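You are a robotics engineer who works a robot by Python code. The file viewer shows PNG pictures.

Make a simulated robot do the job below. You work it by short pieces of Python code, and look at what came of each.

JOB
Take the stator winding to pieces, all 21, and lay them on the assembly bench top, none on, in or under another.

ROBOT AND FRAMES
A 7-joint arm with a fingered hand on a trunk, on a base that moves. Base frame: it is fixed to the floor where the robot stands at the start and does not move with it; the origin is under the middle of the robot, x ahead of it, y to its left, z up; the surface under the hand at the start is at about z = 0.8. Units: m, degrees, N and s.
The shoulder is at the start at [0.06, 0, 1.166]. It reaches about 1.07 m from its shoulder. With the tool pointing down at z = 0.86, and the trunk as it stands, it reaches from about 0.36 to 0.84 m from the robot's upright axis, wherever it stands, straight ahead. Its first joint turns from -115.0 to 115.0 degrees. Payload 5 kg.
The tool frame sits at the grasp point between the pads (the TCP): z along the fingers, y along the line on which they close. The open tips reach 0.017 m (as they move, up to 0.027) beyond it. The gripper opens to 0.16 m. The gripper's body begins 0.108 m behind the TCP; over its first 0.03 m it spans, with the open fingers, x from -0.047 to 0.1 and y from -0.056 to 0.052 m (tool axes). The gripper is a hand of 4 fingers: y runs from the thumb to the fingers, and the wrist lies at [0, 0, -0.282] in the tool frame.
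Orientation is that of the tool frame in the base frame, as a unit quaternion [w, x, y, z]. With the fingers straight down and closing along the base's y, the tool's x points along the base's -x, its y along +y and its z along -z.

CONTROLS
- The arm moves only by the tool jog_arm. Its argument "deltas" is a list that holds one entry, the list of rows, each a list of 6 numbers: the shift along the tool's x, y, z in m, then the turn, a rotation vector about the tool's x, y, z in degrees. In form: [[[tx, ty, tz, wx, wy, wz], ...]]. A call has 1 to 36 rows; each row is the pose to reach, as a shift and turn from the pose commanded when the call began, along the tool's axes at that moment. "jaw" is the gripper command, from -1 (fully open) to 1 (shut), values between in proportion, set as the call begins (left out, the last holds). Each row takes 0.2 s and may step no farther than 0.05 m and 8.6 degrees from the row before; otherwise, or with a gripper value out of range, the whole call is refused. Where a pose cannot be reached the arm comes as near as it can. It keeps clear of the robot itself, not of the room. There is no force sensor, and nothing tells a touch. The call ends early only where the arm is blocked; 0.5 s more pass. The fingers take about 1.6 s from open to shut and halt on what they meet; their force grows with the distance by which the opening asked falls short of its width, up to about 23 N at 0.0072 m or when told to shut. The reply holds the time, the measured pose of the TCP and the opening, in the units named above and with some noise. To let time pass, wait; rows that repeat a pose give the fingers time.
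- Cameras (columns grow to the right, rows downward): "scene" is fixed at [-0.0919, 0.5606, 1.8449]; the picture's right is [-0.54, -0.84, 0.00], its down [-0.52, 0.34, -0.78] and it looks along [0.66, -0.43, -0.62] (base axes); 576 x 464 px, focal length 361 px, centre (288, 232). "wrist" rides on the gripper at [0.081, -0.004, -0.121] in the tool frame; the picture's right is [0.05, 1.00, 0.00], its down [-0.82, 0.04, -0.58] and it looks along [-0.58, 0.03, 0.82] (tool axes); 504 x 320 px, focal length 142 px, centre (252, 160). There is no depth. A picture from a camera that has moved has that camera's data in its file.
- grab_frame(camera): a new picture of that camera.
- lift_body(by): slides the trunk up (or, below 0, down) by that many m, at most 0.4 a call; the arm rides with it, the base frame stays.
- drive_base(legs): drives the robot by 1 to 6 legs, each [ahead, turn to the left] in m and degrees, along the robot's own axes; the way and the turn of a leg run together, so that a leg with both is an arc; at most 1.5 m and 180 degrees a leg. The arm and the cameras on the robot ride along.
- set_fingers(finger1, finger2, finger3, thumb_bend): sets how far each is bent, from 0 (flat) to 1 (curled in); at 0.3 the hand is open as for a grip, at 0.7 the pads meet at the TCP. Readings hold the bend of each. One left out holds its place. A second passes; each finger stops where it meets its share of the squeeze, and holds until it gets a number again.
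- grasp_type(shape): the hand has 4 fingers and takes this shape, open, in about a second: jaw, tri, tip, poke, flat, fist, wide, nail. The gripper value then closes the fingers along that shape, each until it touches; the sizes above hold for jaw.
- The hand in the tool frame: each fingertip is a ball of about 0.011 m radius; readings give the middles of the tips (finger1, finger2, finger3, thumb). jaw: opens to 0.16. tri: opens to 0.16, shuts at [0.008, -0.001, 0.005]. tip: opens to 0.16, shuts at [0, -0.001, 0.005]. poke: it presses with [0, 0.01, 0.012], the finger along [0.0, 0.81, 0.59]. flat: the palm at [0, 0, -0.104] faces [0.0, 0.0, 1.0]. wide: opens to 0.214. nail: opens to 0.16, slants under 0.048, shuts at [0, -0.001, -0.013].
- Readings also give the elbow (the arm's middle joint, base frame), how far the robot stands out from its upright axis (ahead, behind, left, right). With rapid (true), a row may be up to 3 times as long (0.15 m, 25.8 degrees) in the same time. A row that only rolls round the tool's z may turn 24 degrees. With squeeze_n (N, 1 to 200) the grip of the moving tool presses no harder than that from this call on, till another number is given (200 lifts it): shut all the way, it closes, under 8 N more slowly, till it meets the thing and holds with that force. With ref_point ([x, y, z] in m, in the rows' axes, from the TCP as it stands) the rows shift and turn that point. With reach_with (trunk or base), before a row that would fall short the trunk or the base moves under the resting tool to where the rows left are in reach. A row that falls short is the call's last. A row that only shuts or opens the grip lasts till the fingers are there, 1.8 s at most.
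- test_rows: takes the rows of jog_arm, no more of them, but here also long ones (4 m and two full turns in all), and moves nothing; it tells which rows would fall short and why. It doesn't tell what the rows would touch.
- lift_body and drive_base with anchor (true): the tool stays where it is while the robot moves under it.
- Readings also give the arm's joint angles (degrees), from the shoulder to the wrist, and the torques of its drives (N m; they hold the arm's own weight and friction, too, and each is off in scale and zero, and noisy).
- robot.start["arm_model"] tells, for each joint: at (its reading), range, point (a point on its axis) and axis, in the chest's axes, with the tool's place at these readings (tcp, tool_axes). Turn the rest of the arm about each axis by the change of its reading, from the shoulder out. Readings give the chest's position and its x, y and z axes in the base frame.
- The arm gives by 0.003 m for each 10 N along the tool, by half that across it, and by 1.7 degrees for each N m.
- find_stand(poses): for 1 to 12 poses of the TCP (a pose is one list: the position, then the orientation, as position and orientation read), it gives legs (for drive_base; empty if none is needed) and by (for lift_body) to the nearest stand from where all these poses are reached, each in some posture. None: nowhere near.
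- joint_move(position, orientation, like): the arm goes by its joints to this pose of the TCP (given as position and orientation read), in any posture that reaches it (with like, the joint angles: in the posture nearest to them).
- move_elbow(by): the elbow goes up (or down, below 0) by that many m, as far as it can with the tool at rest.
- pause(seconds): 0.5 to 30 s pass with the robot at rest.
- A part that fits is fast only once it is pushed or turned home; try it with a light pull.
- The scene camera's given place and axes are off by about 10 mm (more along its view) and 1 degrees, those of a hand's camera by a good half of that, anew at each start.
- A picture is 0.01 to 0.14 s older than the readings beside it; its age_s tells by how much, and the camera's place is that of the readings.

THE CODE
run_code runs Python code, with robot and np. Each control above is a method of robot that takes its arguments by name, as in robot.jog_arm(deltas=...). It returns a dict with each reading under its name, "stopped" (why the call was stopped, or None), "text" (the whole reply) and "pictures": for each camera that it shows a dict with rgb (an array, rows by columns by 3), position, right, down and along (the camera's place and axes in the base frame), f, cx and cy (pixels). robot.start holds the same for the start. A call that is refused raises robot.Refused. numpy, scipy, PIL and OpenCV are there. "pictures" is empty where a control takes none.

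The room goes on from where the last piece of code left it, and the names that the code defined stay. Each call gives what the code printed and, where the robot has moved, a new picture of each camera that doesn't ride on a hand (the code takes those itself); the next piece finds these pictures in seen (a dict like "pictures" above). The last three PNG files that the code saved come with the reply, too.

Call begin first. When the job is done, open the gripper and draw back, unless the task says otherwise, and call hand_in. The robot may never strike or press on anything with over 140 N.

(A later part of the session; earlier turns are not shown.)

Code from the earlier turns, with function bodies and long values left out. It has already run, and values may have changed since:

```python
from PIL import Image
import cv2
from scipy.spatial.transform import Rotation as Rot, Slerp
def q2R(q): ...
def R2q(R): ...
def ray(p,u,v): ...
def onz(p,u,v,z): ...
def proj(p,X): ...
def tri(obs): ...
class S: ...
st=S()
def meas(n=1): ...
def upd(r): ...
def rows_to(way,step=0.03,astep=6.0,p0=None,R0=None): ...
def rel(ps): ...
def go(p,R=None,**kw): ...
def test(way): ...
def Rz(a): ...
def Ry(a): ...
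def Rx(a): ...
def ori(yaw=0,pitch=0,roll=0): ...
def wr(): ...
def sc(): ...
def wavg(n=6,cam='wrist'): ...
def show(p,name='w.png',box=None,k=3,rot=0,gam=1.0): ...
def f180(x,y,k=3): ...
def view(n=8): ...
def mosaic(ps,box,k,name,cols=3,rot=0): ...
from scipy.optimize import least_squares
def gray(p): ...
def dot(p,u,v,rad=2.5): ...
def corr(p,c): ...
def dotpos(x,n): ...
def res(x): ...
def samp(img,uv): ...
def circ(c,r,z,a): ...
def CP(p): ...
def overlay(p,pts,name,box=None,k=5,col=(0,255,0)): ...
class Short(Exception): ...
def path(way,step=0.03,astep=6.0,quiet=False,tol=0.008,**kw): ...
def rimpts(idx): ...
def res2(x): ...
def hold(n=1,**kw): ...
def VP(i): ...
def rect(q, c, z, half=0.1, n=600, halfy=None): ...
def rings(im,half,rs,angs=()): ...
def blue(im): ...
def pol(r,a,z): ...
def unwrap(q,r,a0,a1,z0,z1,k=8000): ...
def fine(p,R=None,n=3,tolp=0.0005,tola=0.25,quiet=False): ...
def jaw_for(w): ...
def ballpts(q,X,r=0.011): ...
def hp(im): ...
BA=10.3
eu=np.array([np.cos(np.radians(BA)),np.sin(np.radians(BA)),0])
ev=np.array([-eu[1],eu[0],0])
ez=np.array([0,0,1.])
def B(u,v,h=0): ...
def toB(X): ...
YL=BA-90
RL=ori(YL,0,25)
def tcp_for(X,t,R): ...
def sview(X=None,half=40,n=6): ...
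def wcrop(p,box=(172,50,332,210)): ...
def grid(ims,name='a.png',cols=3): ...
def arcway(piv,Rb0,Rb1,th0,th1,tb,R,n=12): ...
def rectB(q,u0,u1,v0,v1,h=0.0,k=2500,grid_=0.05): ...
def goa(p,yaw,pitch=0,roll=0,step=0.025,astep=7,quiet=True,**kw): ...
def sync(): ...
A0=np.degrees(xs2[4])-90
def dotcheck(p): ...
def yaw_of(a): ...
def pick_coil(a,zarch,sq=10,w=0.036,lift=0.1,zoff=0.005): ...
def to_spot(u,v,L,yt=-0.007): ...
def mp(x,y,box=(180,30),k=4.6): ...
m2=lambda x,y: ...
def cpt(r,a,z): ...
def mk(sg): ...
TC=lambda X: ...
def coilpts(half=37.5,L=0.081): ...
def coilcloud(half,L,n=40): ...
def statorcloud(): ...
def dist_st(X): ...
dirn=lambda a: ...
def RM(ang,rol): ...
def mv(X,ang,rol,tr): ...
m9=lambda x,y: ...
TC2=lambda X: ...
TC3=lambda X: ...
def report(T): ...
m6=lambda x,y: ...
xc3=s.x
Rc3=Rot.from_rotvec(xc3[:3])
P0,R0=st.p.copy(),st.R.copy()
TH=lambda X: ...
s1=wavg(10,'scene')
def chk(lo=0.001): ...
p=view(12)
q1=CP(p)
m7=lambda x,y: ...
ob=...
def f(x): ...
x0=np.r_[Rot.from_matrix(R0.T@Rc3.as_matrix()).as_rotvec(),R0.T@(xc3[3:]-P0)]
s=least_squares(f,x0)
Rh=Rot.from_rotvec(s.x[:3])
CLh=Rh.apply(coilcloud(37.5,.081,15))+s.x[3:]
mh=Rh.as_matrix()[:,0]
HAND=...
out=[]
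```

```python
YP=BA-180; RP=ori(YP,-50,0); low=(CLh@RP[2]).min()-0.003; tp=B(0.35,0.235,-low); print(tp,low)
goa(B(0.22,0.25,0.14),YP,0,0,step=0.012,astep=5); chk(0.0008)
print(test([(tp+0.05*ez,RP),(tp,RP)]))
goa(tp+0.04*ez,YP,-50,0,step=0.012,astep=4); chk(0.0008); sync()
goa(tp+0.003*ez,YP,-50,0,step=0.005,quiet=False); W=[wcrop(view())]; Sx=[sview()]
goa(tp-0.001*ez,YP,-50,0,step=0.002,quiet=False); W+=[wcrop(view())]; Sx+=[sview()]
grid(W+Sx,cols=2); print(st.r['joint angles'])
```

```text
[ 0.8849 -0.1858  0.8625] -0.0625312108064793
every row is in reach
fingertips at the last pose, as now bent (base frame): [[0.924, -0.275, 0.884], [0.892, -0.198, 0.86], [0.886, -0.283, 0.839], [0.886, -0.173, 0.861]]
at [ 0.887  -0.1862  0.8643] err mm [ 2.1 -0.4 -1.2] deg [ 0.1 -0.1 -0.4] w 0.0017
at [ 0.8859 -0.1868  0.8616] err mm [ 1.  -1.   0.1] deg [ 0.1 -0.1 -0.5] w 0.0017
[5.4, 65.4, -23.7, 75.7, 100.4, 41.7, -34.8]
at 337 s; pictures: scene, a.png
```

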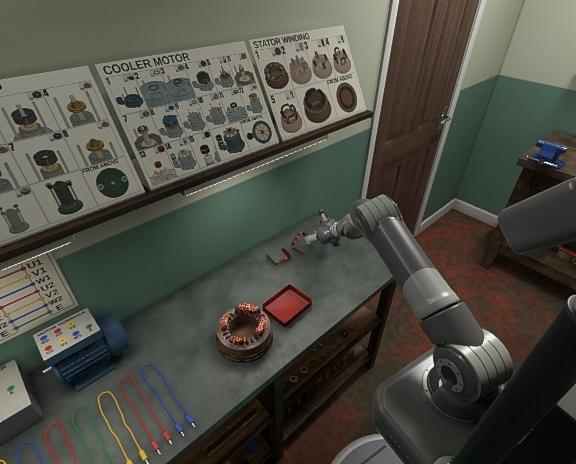

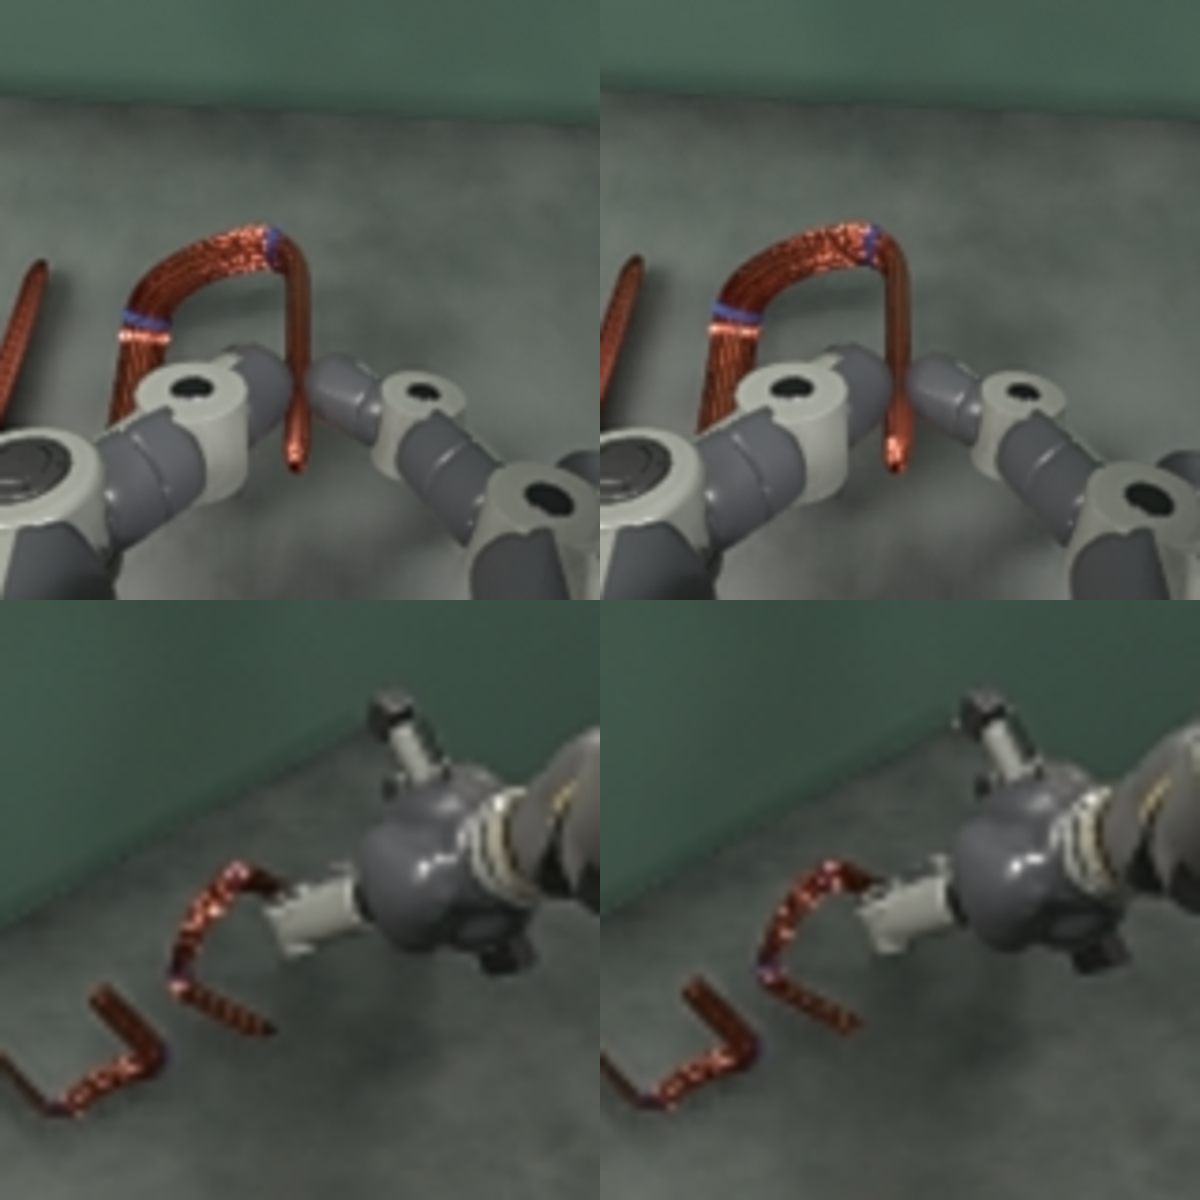

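```python
goa(tp-0.009*ez,YP,-50,0,step=0.002,quiet=False); W=[wcrop(view())]; Sx=[sview()]
hold(2,jaw=1,squeeze_n=2)
goa(tp-0.022*ez-0.007*ev,YP,-50,0,step=0.002,quiet=False); W+=[wcrop(view())]; Sx+=[sview()]
hold(2,jaw=jaw_for(0.016)); hold(2,jaw=jaw_for(0.034))
goa(st.cp+0.06*ez-0.02*eu,YP,-50,0,step=0.01,quiet=False); W+=[wcrop(view())]; Sx+=[sview()]
grid(W+Sx)
```

```text
at [ 0.8856 -0.1864  0.8546] err mm [ 0.7 -0.6  1.1] deg [ 0.3 -0.1 -0.3] w 0.0018
at [ 0.888  -0.1918  0.8411] err mm [1.8 0.9 0.6] deg [ 0.2 -0.1 -0.2] w 0.0024
at [ 0.8664 -0.1973  0.9007] err mm [-0.1 -1.   0.2] deg [-0.   0.  -0.4] w 0.0344
at 347 s; pictures: scene, a.png
```

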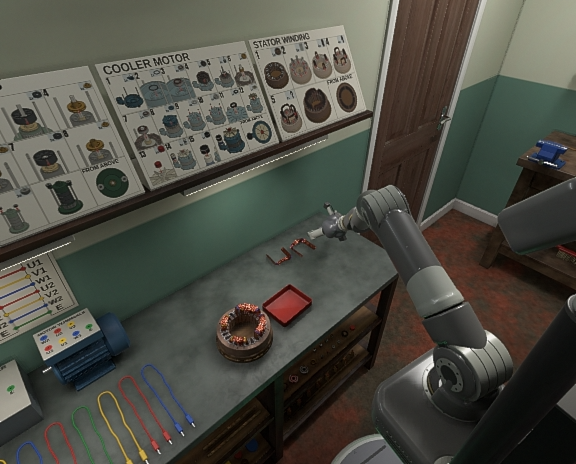

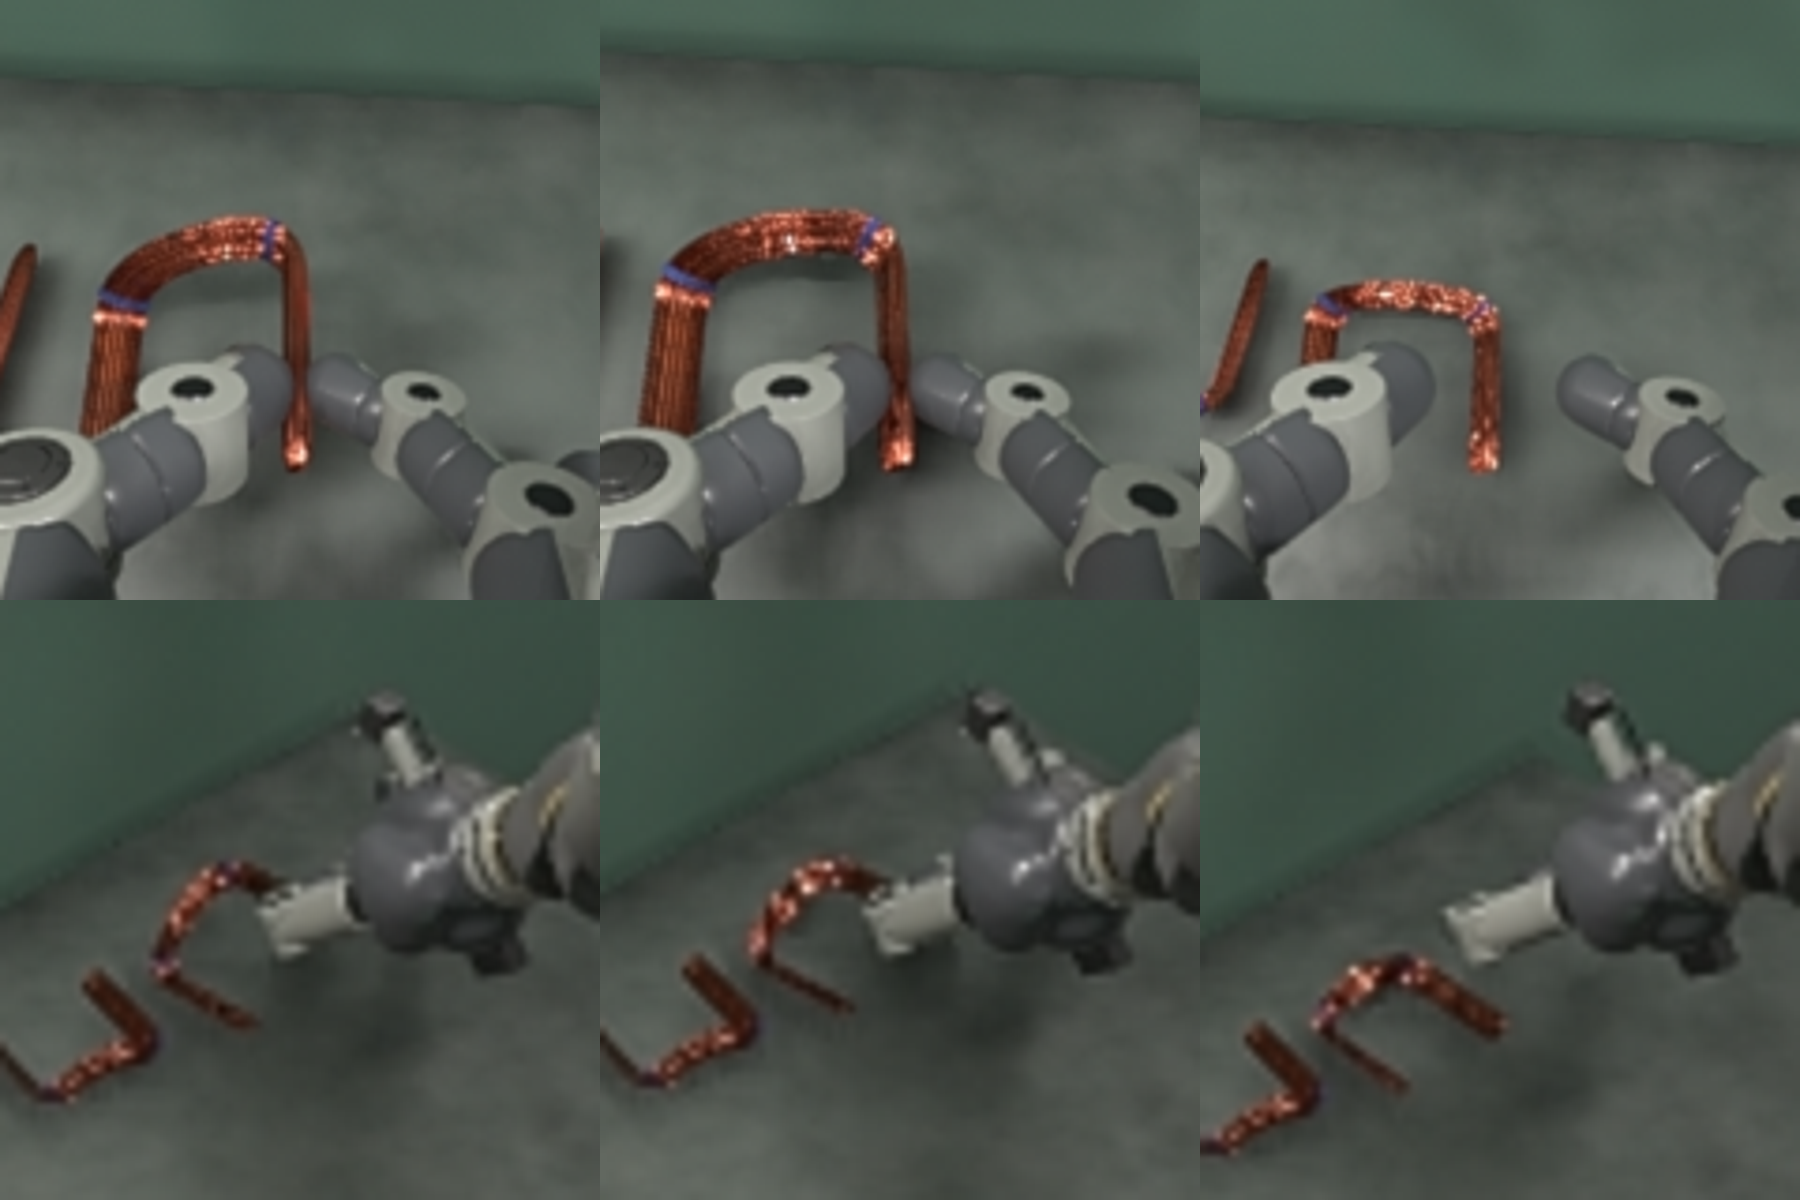

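```python
goa(B(0.18,0.25,0.14),YP,0,0); goa(B(0.14,0.25,0.12),YL,0,0)
upd(robot.grasp_type(shape='nail')); H=[]
for w in(0.04,0.024,0.012,0.0):
    hold(4,jaw=jaw_for(w),squeeze_n=5); p=view(16); print(st.r['width'],st.r['fingertips'])
    q=CP(p); im=np.array(Image.fromarray((255*(p['rgb']/255.)**0.7).astype(np.uint8)).crop((197,135,307,190)).resize((880,440),Image.BICUBIC))
    for i in(1,3):
        for u,v in (proj(q,ballpts(q,st.p+st.R@np.array(st.r['fingertips'][i])))-[197,135])*8: cv2.circle(im,(int(u),int(v)),1,(0,255,0),-1)
    H.append(im)
grid(H,cols=2)
```

```text
0.0403 [[0.0299, 0.123, -0.0127], [0.0, 0.0312, -0.0119], [-0.0304, 0.1256, -0.0154], [-0.0003, -0.0332, -0.014]]
0.0239 [[0.0299, 0.123, -0.0127], [0.0001, 0.022, -0.0127], [-0.0302, 0.1216, -0.0121], [0.0, -0.0251, -0.0144]]
0.0119 [[0.0306, 0.1176, -0.0094], [-0.0004, 0.0157, -0.0109], [-0.0299, 0.1245, -0.0153], [-0.0005, -0.0195, -0.0141]]
0.0 [[0.0303, 0.102, 0.0], [0.0004, 0.0066, -0.0123], [-0.0299, 0.1012, 0.0013], [0.0001, -0.0121, -0.0143]]
at 365 s; pictures: scene, a.png
```

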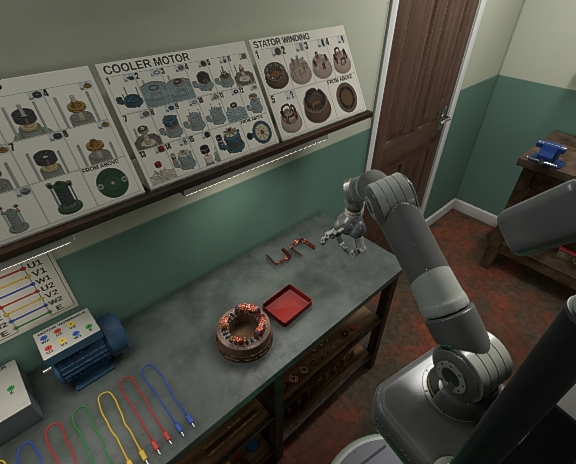

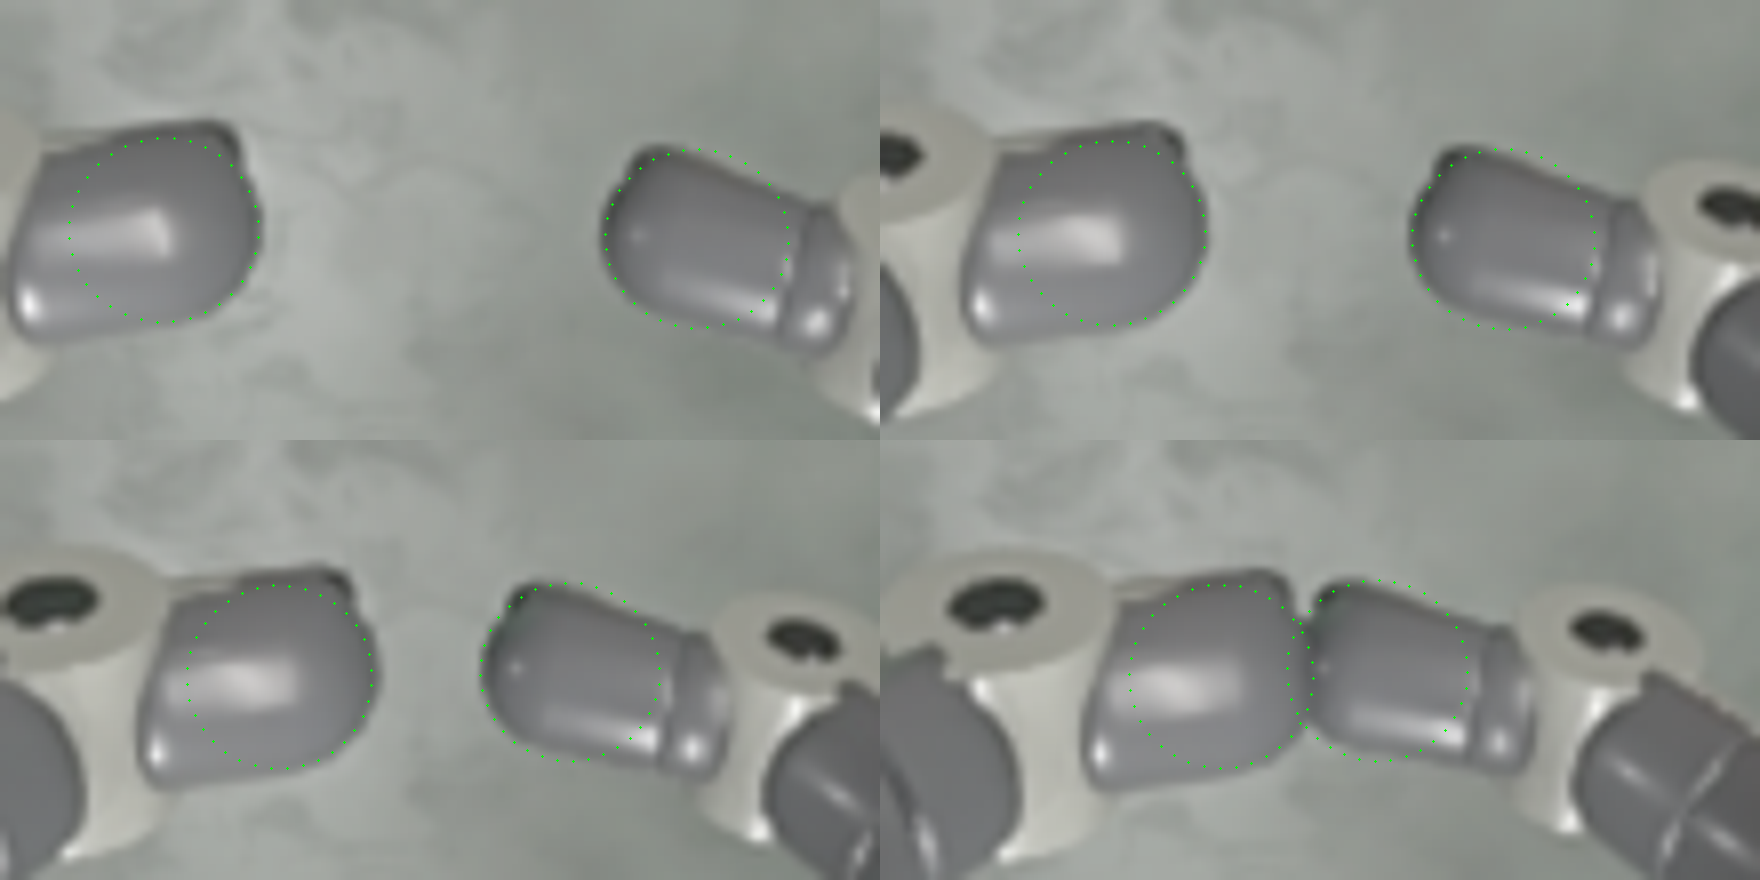

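```python
def settle(P,yaw,pitch=0,roll=0,d=(0,0,0.004),n=3,tol=0.0006):
    # come to P from above, correcting the measured error
    c=np.array(P,float)
    for i in range(n):
        goa(c,yaw,pitch,roll,step=0.004); upd(robot.pause(seconds=0.5)); e=st.p-P
        if np.abs(e).max()<tol: break
        if i<n-1: c=c-e; goa(c+np.array(d),yaw,pitch,roll,step=0.004)
    return (e*1000).round(1)
def pick_coil(a,zb,sq=10,w=0.032,top=0.985,ro=2.5):
    yaw=yaw_of(a); R_=ori(yaw,0,ro); P=pol(0.0625,a,zb)-R_@np.array([0,-0.0005,0.0047])
    if st.cp[2]<0.96: goa(np.r_[st.cp[:2],0.97],*st.ang)
    if st.r['shape']!='tip': upd(robot.grasp_type(shape='tip'))
    hold(1,jaw=jaw_for(w),squeeze_n=200)
    goa(np.r_[P[:2],0.97],yaw,0,ro,step=0.035,astep=8)
    sync(); goa(P+0.025*ez,yaw,0,ro,step=0.015); sync(); p=view(); print('dots',dotcheck(p),st.r['joint angles'])
    print('err',settle(P,yaw,0,ro)); p0=view(4)
    hold(3,jaw=1,squeeze_n=sq); p1=view(4); print('width',st.r['width'],st.r['fingertips'][1::2])
    if not 0.012<st.r['width']<0.021: grid([wcrop(p0),wcrop(p1)]); raise Short('grip')
    go(st.cp+0.01*ez,step=0.002,quiet=True); print('w',st.r['width'],((st.p-st.cp)*1000).round(1)); p2=view(4)
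    go(st.cp+0.03*ez,step=0.004,quiet=True); print('w',st.r['width'],((st.p-st.cp)*1000).round(1)); p3=view(4)
    return [wcrop(x,(190,80,310,200)) for x in(p1,p2,p3)]
W=pick_coil(A0+270,0.890); grid(W)
```

```text
dots [(50, [0.8, 0.0]), (320, [0.9, 0.3])] [-48.5, 52.4, -40.8, 83.1, 17.4, 66.2, 22.6]
err [0.2 0.3 0.1]
width 0.0161 [[-0.0002, 0.0171, 0.0062], [0.0003, -0.019, 0.0041]]
w 0.0161 [ 1.5 -0.1 -0.1]
w 0.0161 [ 0.7  0.2 -0.4]
at 390 s; pictures: scene, a.png
```

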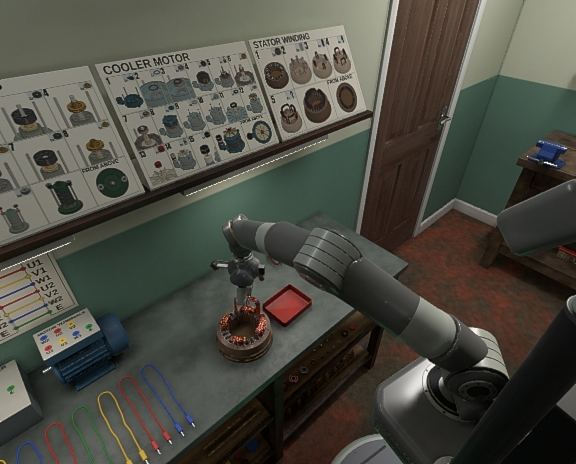

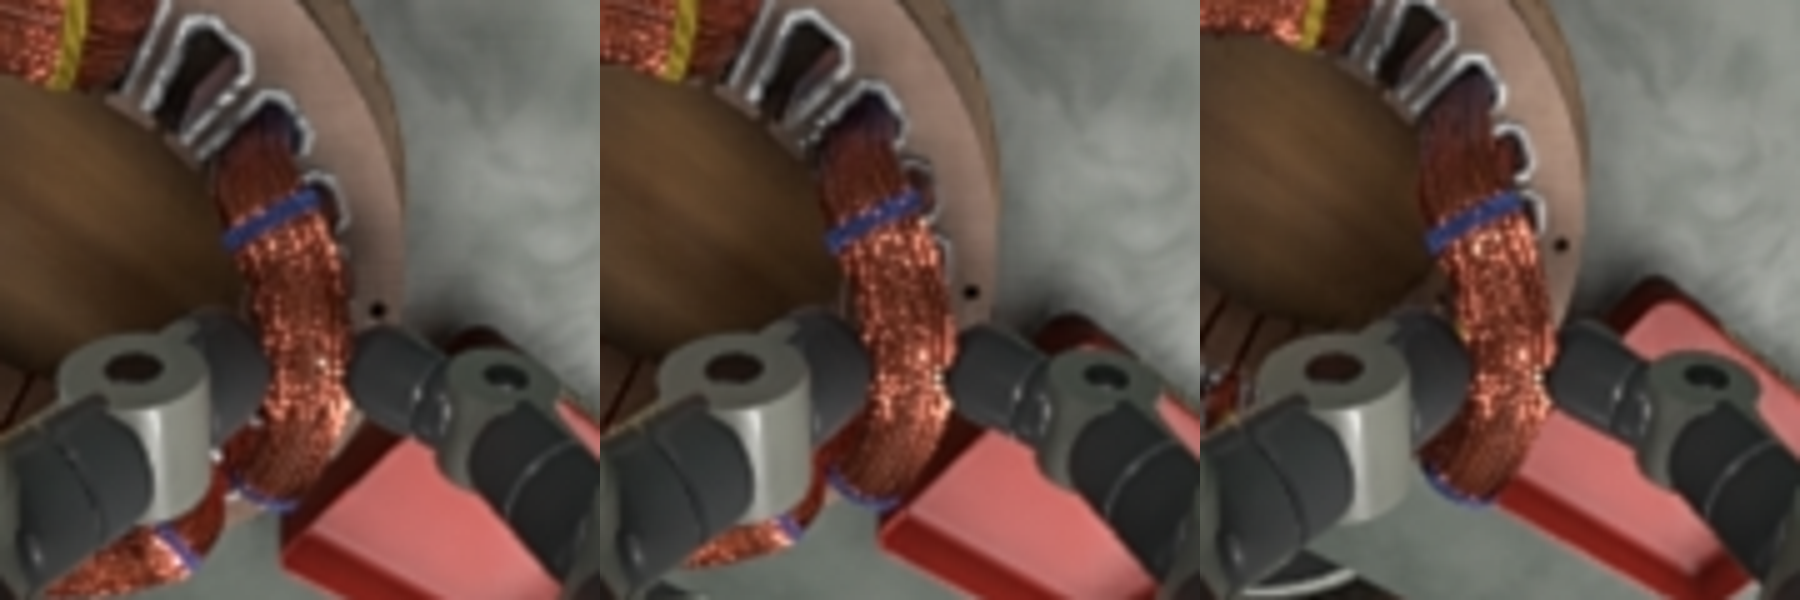

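```python
def carry(u,v,L,zclear,a,yt=-0.010,lo=0.010):
    go(np.r_[st.cp[:2],zclear],step=0.005,quiet=True); chk(lo); w0=st.r['width']
    tp=tcp_for(B(u,v),(0,yt,0.005+L),RL)
    goa(st.cp+0.03*dirn(a)*(0 if abs((a-49.5+180)%360-180)<50 else 1),*st.ang,step=0.008); chk(lo)
    mid=B(0.17,0.5,0); mid[2]=st.cp[2]
    goa(mid,st.ang[0]*0.6+YL*0.4,0,0,step=0.012,astep=4); chk(lo)
    goa(np.r_[tp[:2]-0.01*eu[:2],tp[2]+0.055],YL,0,25,step=0.012,astep=4); chk(lo)
    sync(); goa(tp+0.010*ez,YL,0,25,step=0.008); chk(lo); print('width',w0,st.r['width']); return tp
tp=carry(0.265,0.385,0.079,0.982,A0+270); W=[wcrop(view())];Sx=[sview()]
go(tp+0.001*ez,RL,step=0.003)
hold(1,jaw=1,squeeze_n=3); print(st.r['width'])
piv=B(0.265,0.385); tb=np.array([0,-0.001,0.005]); d=st.cp+st.cR@tb-piv; Rb=np.hypot(d@eu,d[2]); th0=np.degrees(np.arctan2(-d@eu,d[2])); print(Rb,th0)
path(arcway(piv,Rb,Rb-0.002,th0,50,tb,RL,10)); W+=[wcrop(view())];Sx+=[sview()]
if st.r['width']>0.001: path(arcway(piv,Rb-0.002,Rb-0.002,50,70,tb,RL,8)); W+=[wcrop(view())];Sx+=[sview()]
grid(W+Sx,cols=len(W))
```

```text
width 0.016 0.0154
at [ 0.7495 -0.058   0.8817] err mm [1.  0.1 0.3] deg [ 0.2 -0.3  0.2] w 0.0154
0.0153
0.08045995127430244 18.274691805004366
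at [ 0.715  -0.065   0.8542] err mm [ 0.9 -0.6 -1.2] deg [ 0.2 -0.2  0.1] w 0.0126
at [ 0.7019 -0.0668  0.8297] err mm [ 1.2  0.  -2.1] deg [ 0.1 -0.3  0.2] w 0.0092
at 410 s; pictures: scene, a.png
```

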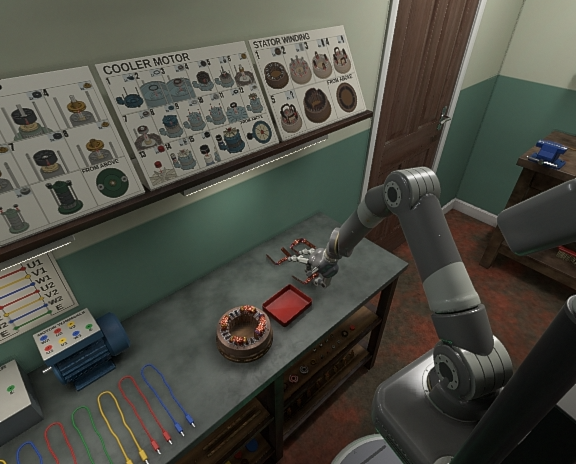

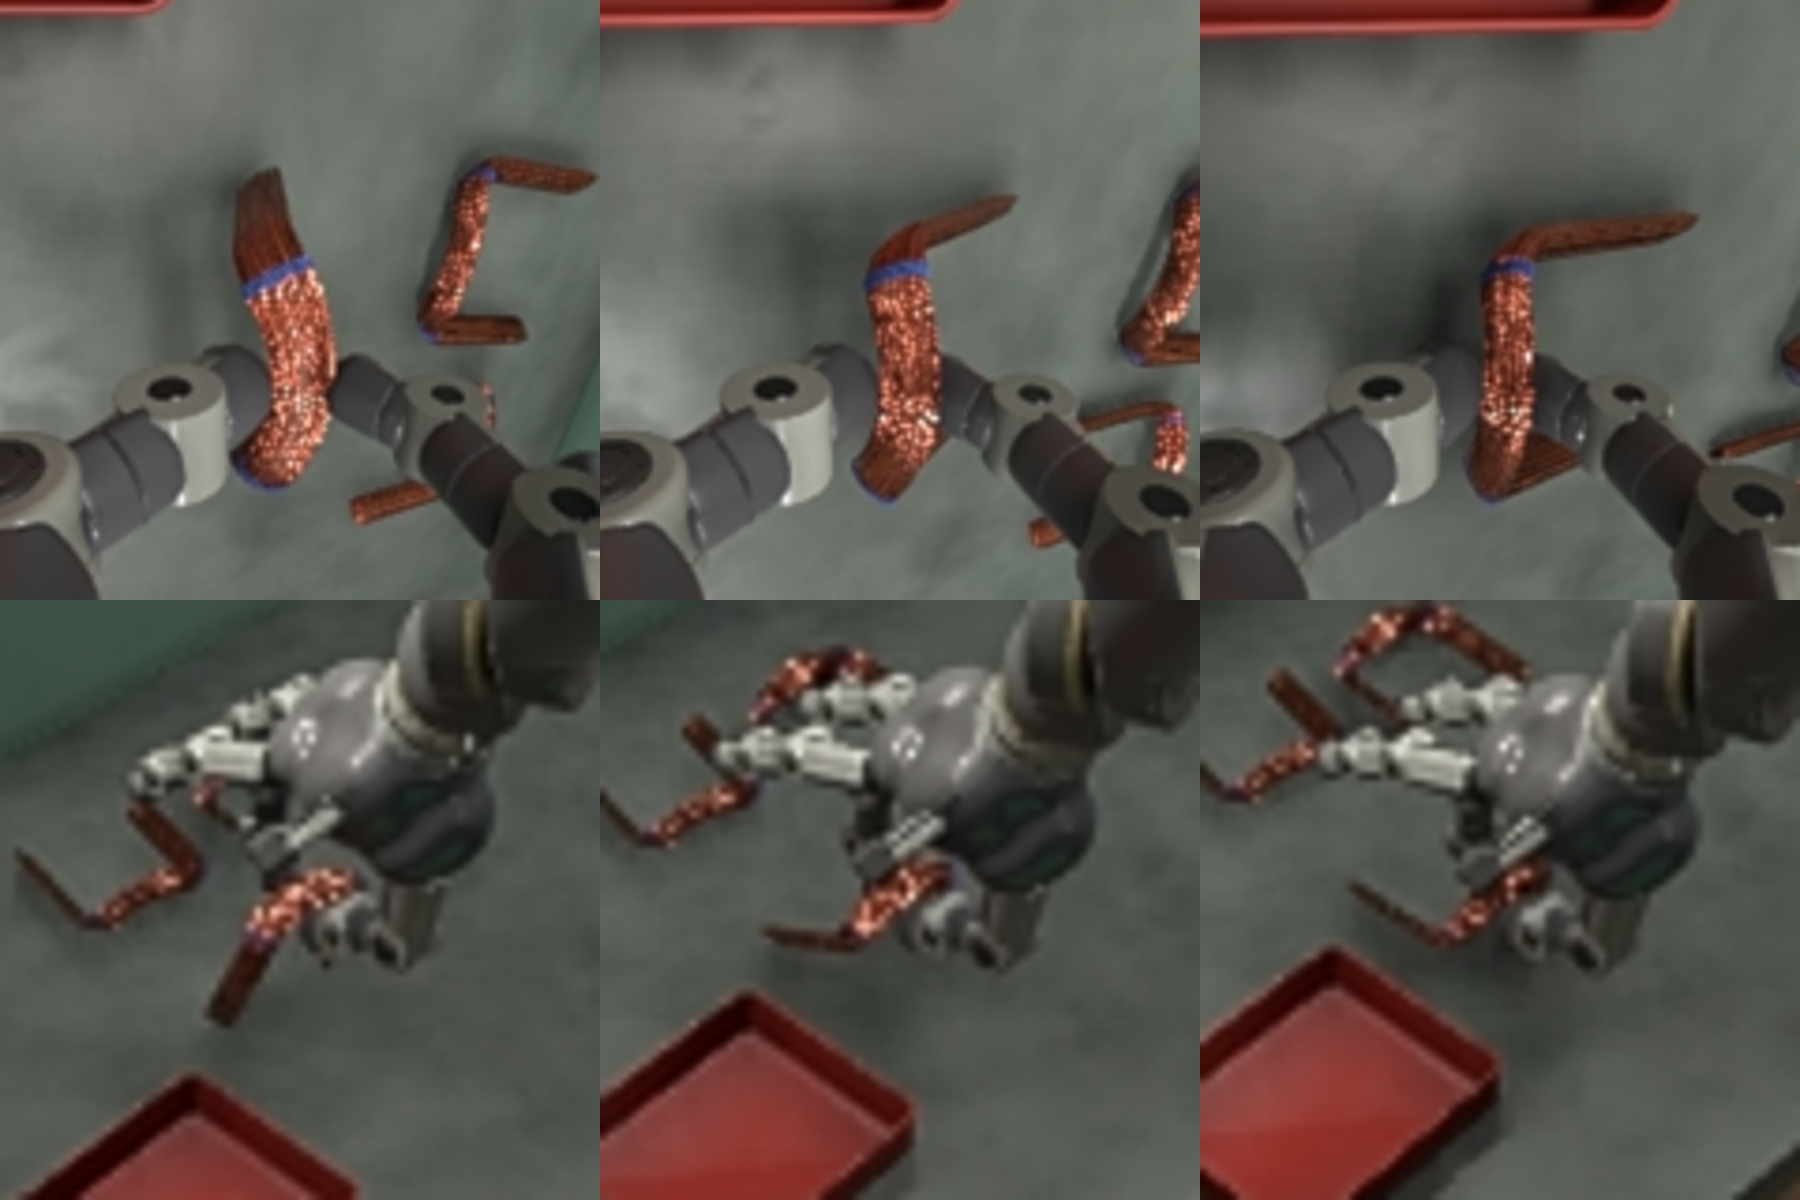

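```python
def release():
    hold(2,jaw=jaw_for(0.018)); hold(2,jaw=jaw_for(0.028))
    go(st.cp+0.03*ez,step=0.005,quiet=True); go(st.cp+0.06*ez,step=0.02,quiet=True)
    return wcrop(view(4))
def lay(tp,u,v,hend=0.028):
    W=[wcrop(view(4))]
    go(tp+0.001*ez,RL,step=0.003,quiet=True); hold(1,jaw=1,squeeze_n=3)
    piv=B(u,v); tb=np.array([0,-0.001,0.005]); d=st.cp+st.cR@tb-piv; Rb=np.hypot(d@eu,d[2]); th0=np.degrees(np.arctan2(-d@eu,d[2]))
    path(arcway(piv,Rb,Rb-0.002,th0,45,tb,RL,9),quiet=True); print('w',st.r['width'])
    if st.r['width']>0.001: path(arcway(piv,Rb-0.002,Rb-0.002,45,np.degrees(np.arccos(hend/(Rb-0.002))),tb,RL,9),quiet=True); print('w',st.r['width'])
    W.append(wcrop(view(4))); W.append(release()); return W
im=release()
W=pick_coil(A0+180,0.890); grid([im]+W,cols=2)
```

```text
dots [(230, [1.2, -0.2]), (320, [1.3, -0.5])] [-70.2, 62.5, -69.3, 98.3, 37.9, 81.4, 90.7]
err [-0.5  1.4 -0.7]
width 0.0154 [[-0.0006, 0.017, 0.0063], [0.0004, -0.0199, 0.0044]]
w 0.0153 [ 1.1 -0.2 -0.2]
w 0.0153 [-0.2 -0.3 -1.1]
at 439 s; pictures: scene, a.png
```

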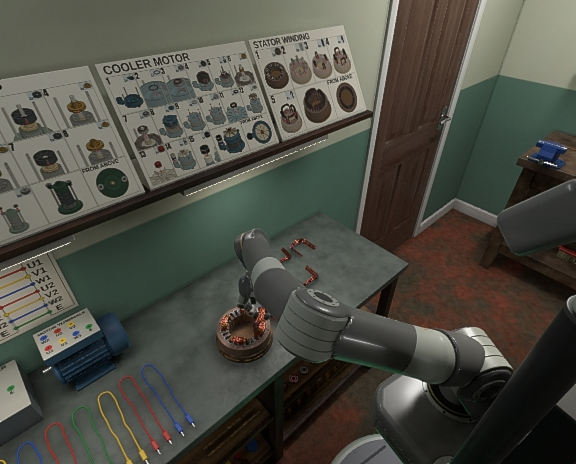

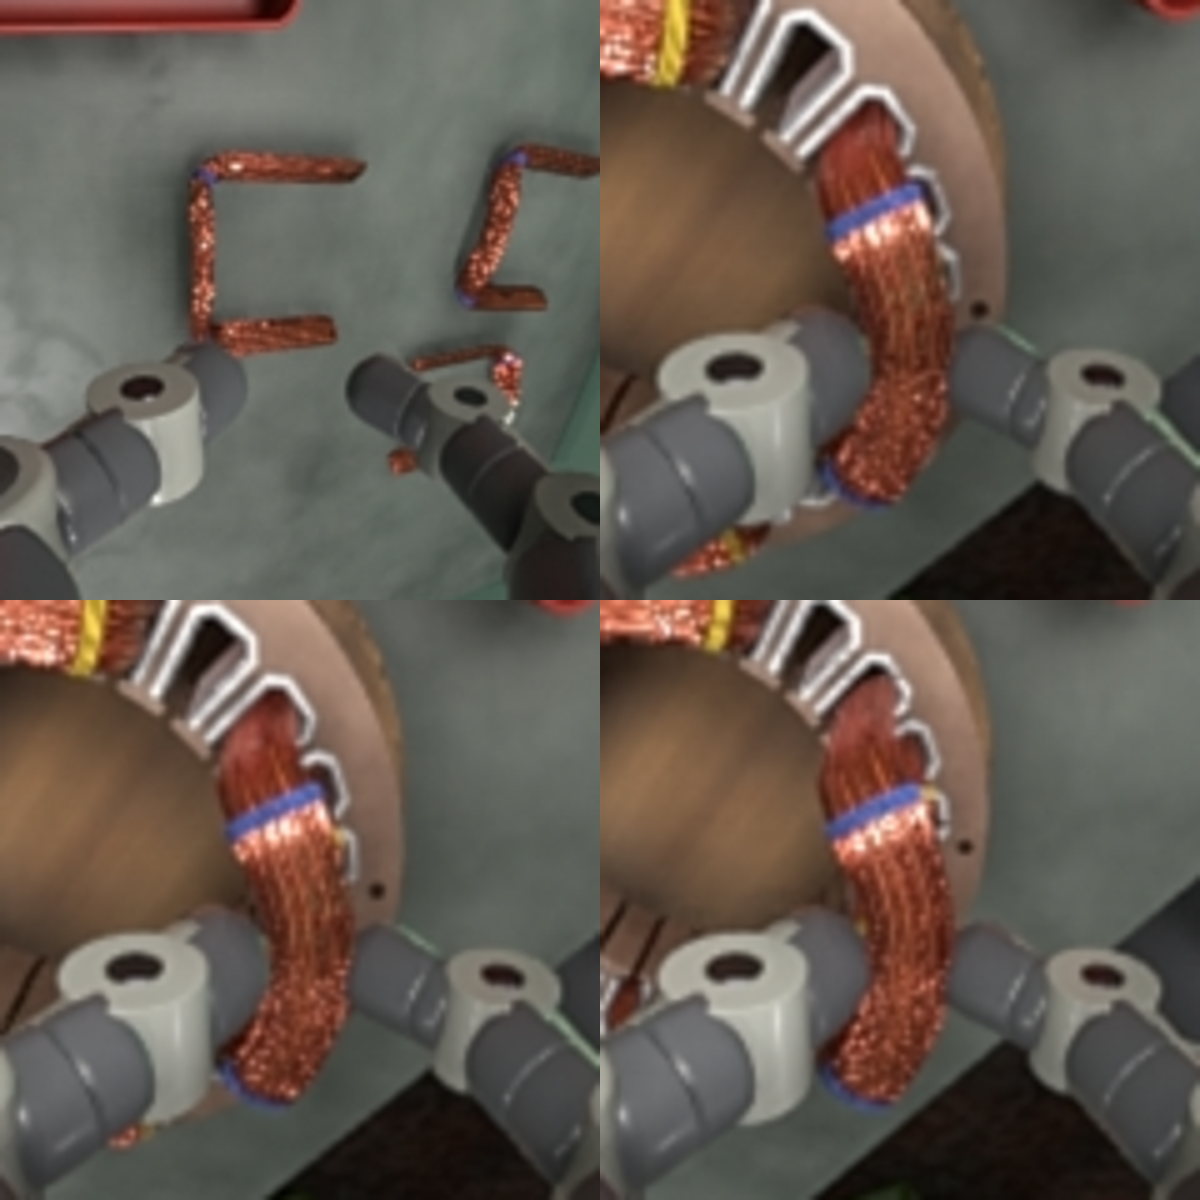

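```python
tp=carry(0.145,0.385,0.079,0.982,A0+180); W=lay(tp,0.145,0.385); grid(W)
```

```text
width 0.0136 0.0133
w 0.0099
w 0.007
at 466 s; pictures: scene, a.png
```

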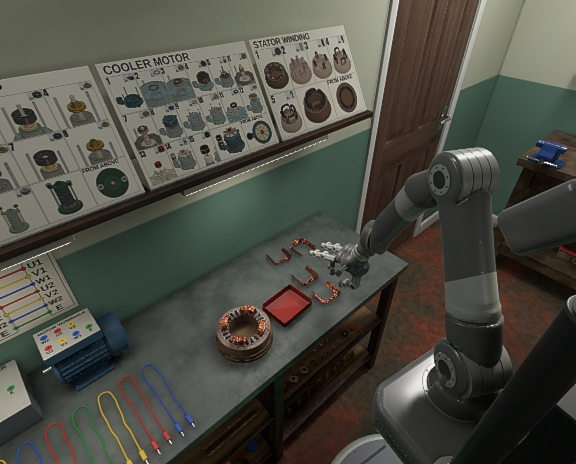

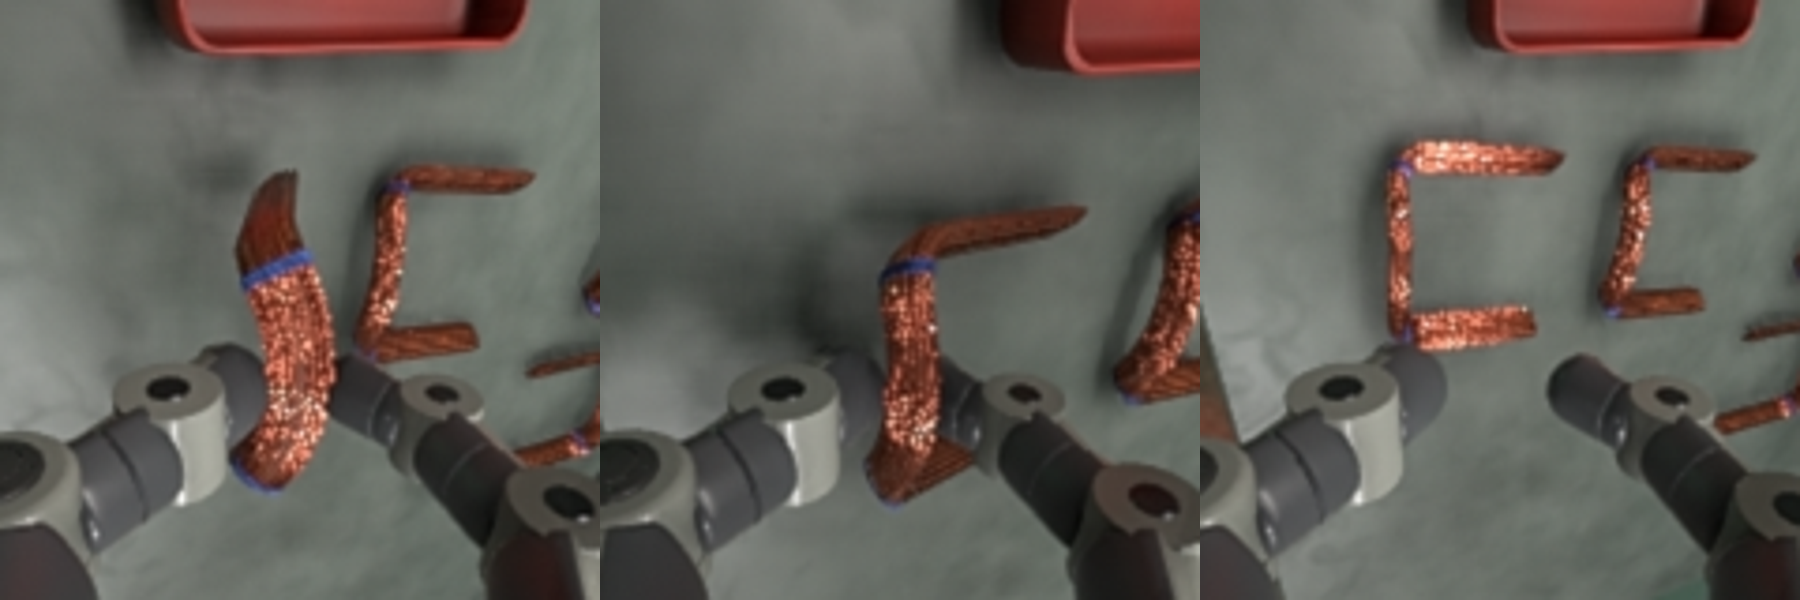

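```python
W=pick_coil(A0+270,0.8812); grid(W)
```

```text
dots [(50, [-0.8, 0.2]), (320, [-0.8, -0.4])] [-40.5, 49.1, -27.8, 82.8, 6.8, 61.7, 31.0]
err [ 1.5 -1.4  0.5]
width 0.0146 [[-0.0001, 0.0161, 0.006], [0.0001, -0.0192, 0.0041]]
w 0.0146 [-0.1 -0.4  0. ]
w 0.0147 [ 2.2 -1.2 -0.9]
at 487 s; pictures: scene, a.png
```

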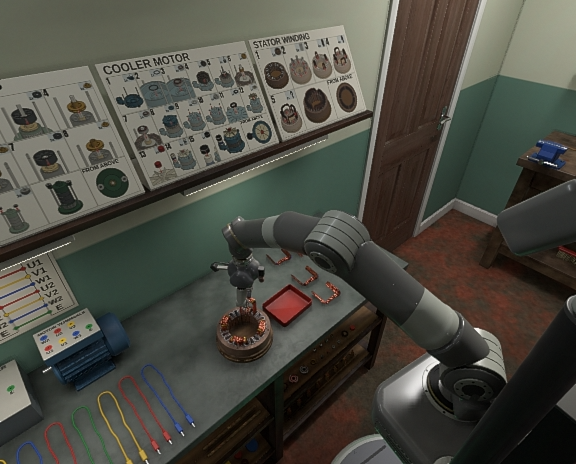

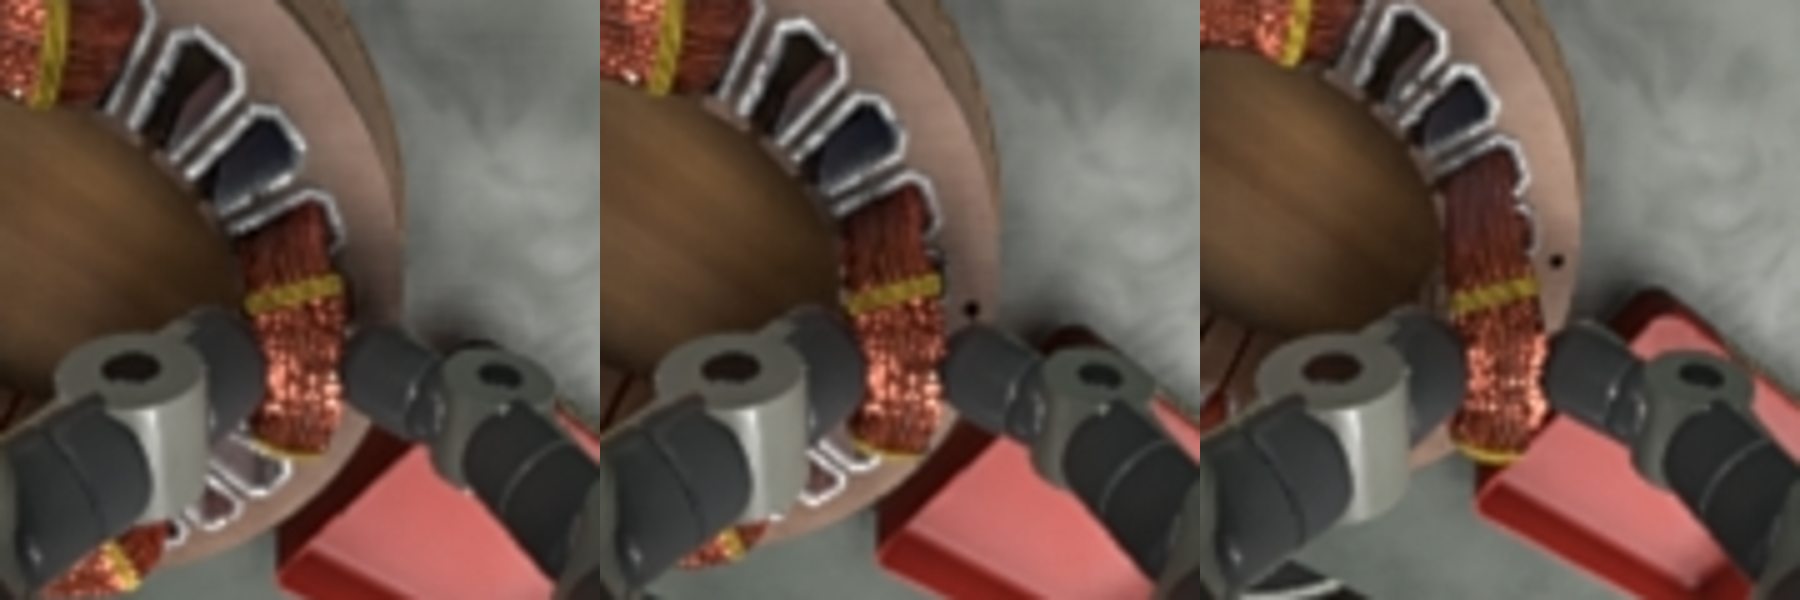

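```python
tp=carry(0.27,0.275,0.070,0.972,A0+270,yt=-0.005); W=lay(tp,0.27,0.275,0.025); grid(W)
```

```text
width 0.0147 0.0138
w 0.013
w 0.009
at 514 s; pictures: scene, a.png
```

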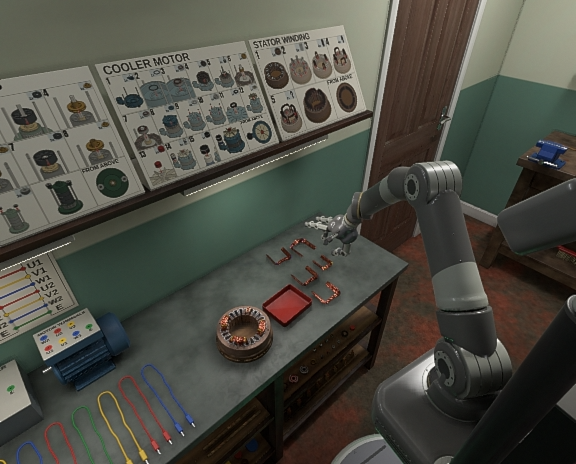

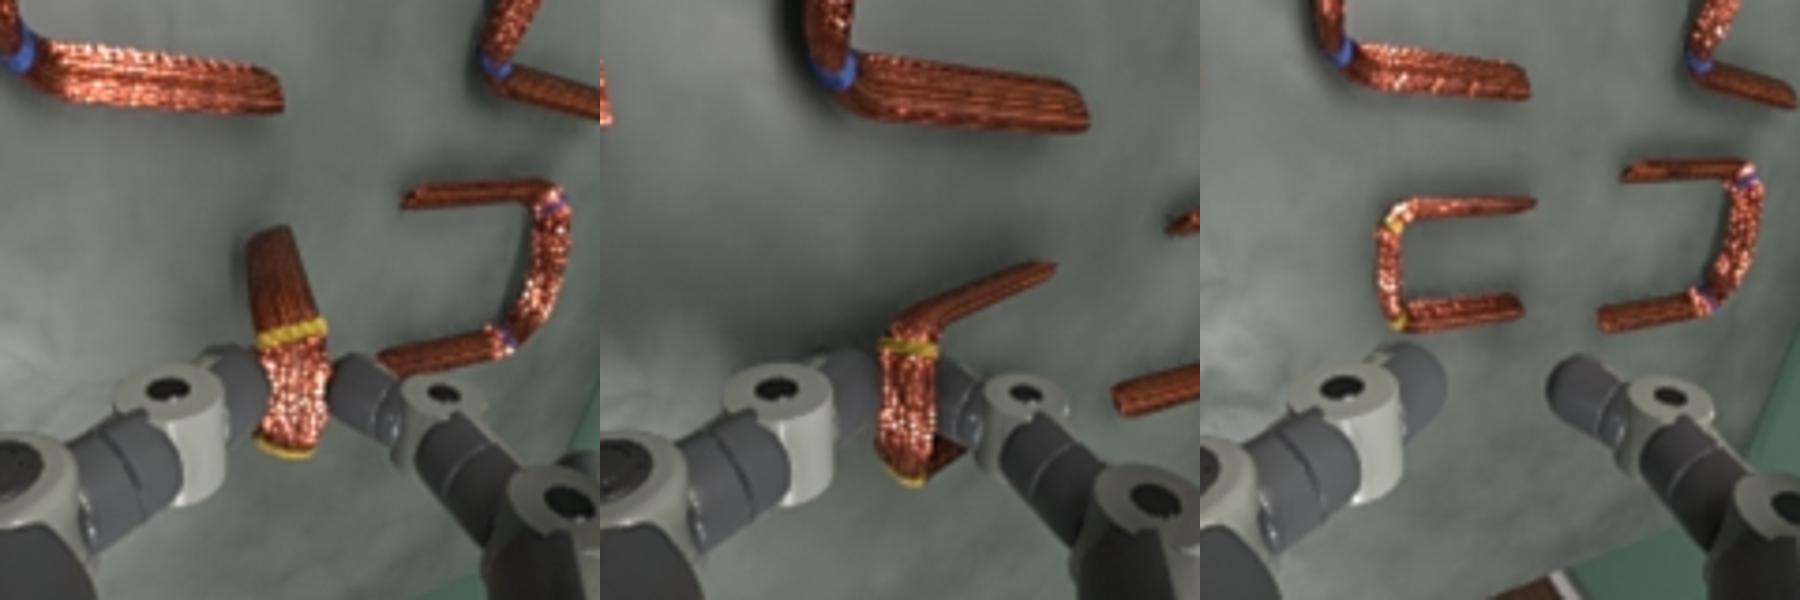

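```python
W=pick_coil(A0,0.8812)
tp=carry(0.15,0.275,0.070,0.972,A0,yt=-0.005); W+=lay(tp,0.15,0.275,0.025); grid([W[0],W[2],W[5]])
```

```text
dots [(50, [0.3, -1.6]), (140, [0.1, -1.7])] [-29.8, 49.4, -2.3, 75.9, -13.0, 61.5, -40.2]
err [ 0.2  0.5 -0.5]
width 0.0132 [[0.0006, 0.0175, 0.0059], [-0.0002, -0.0184, 0.0039]]
w 0.0132 [-0.2  1.1  3.1]
w 0.0132 [2.2 1.2 0.9]
width 0.0132 0.0131
w 0.0127
w 0.0101
at 561 s; pictures: scene, a.png
```

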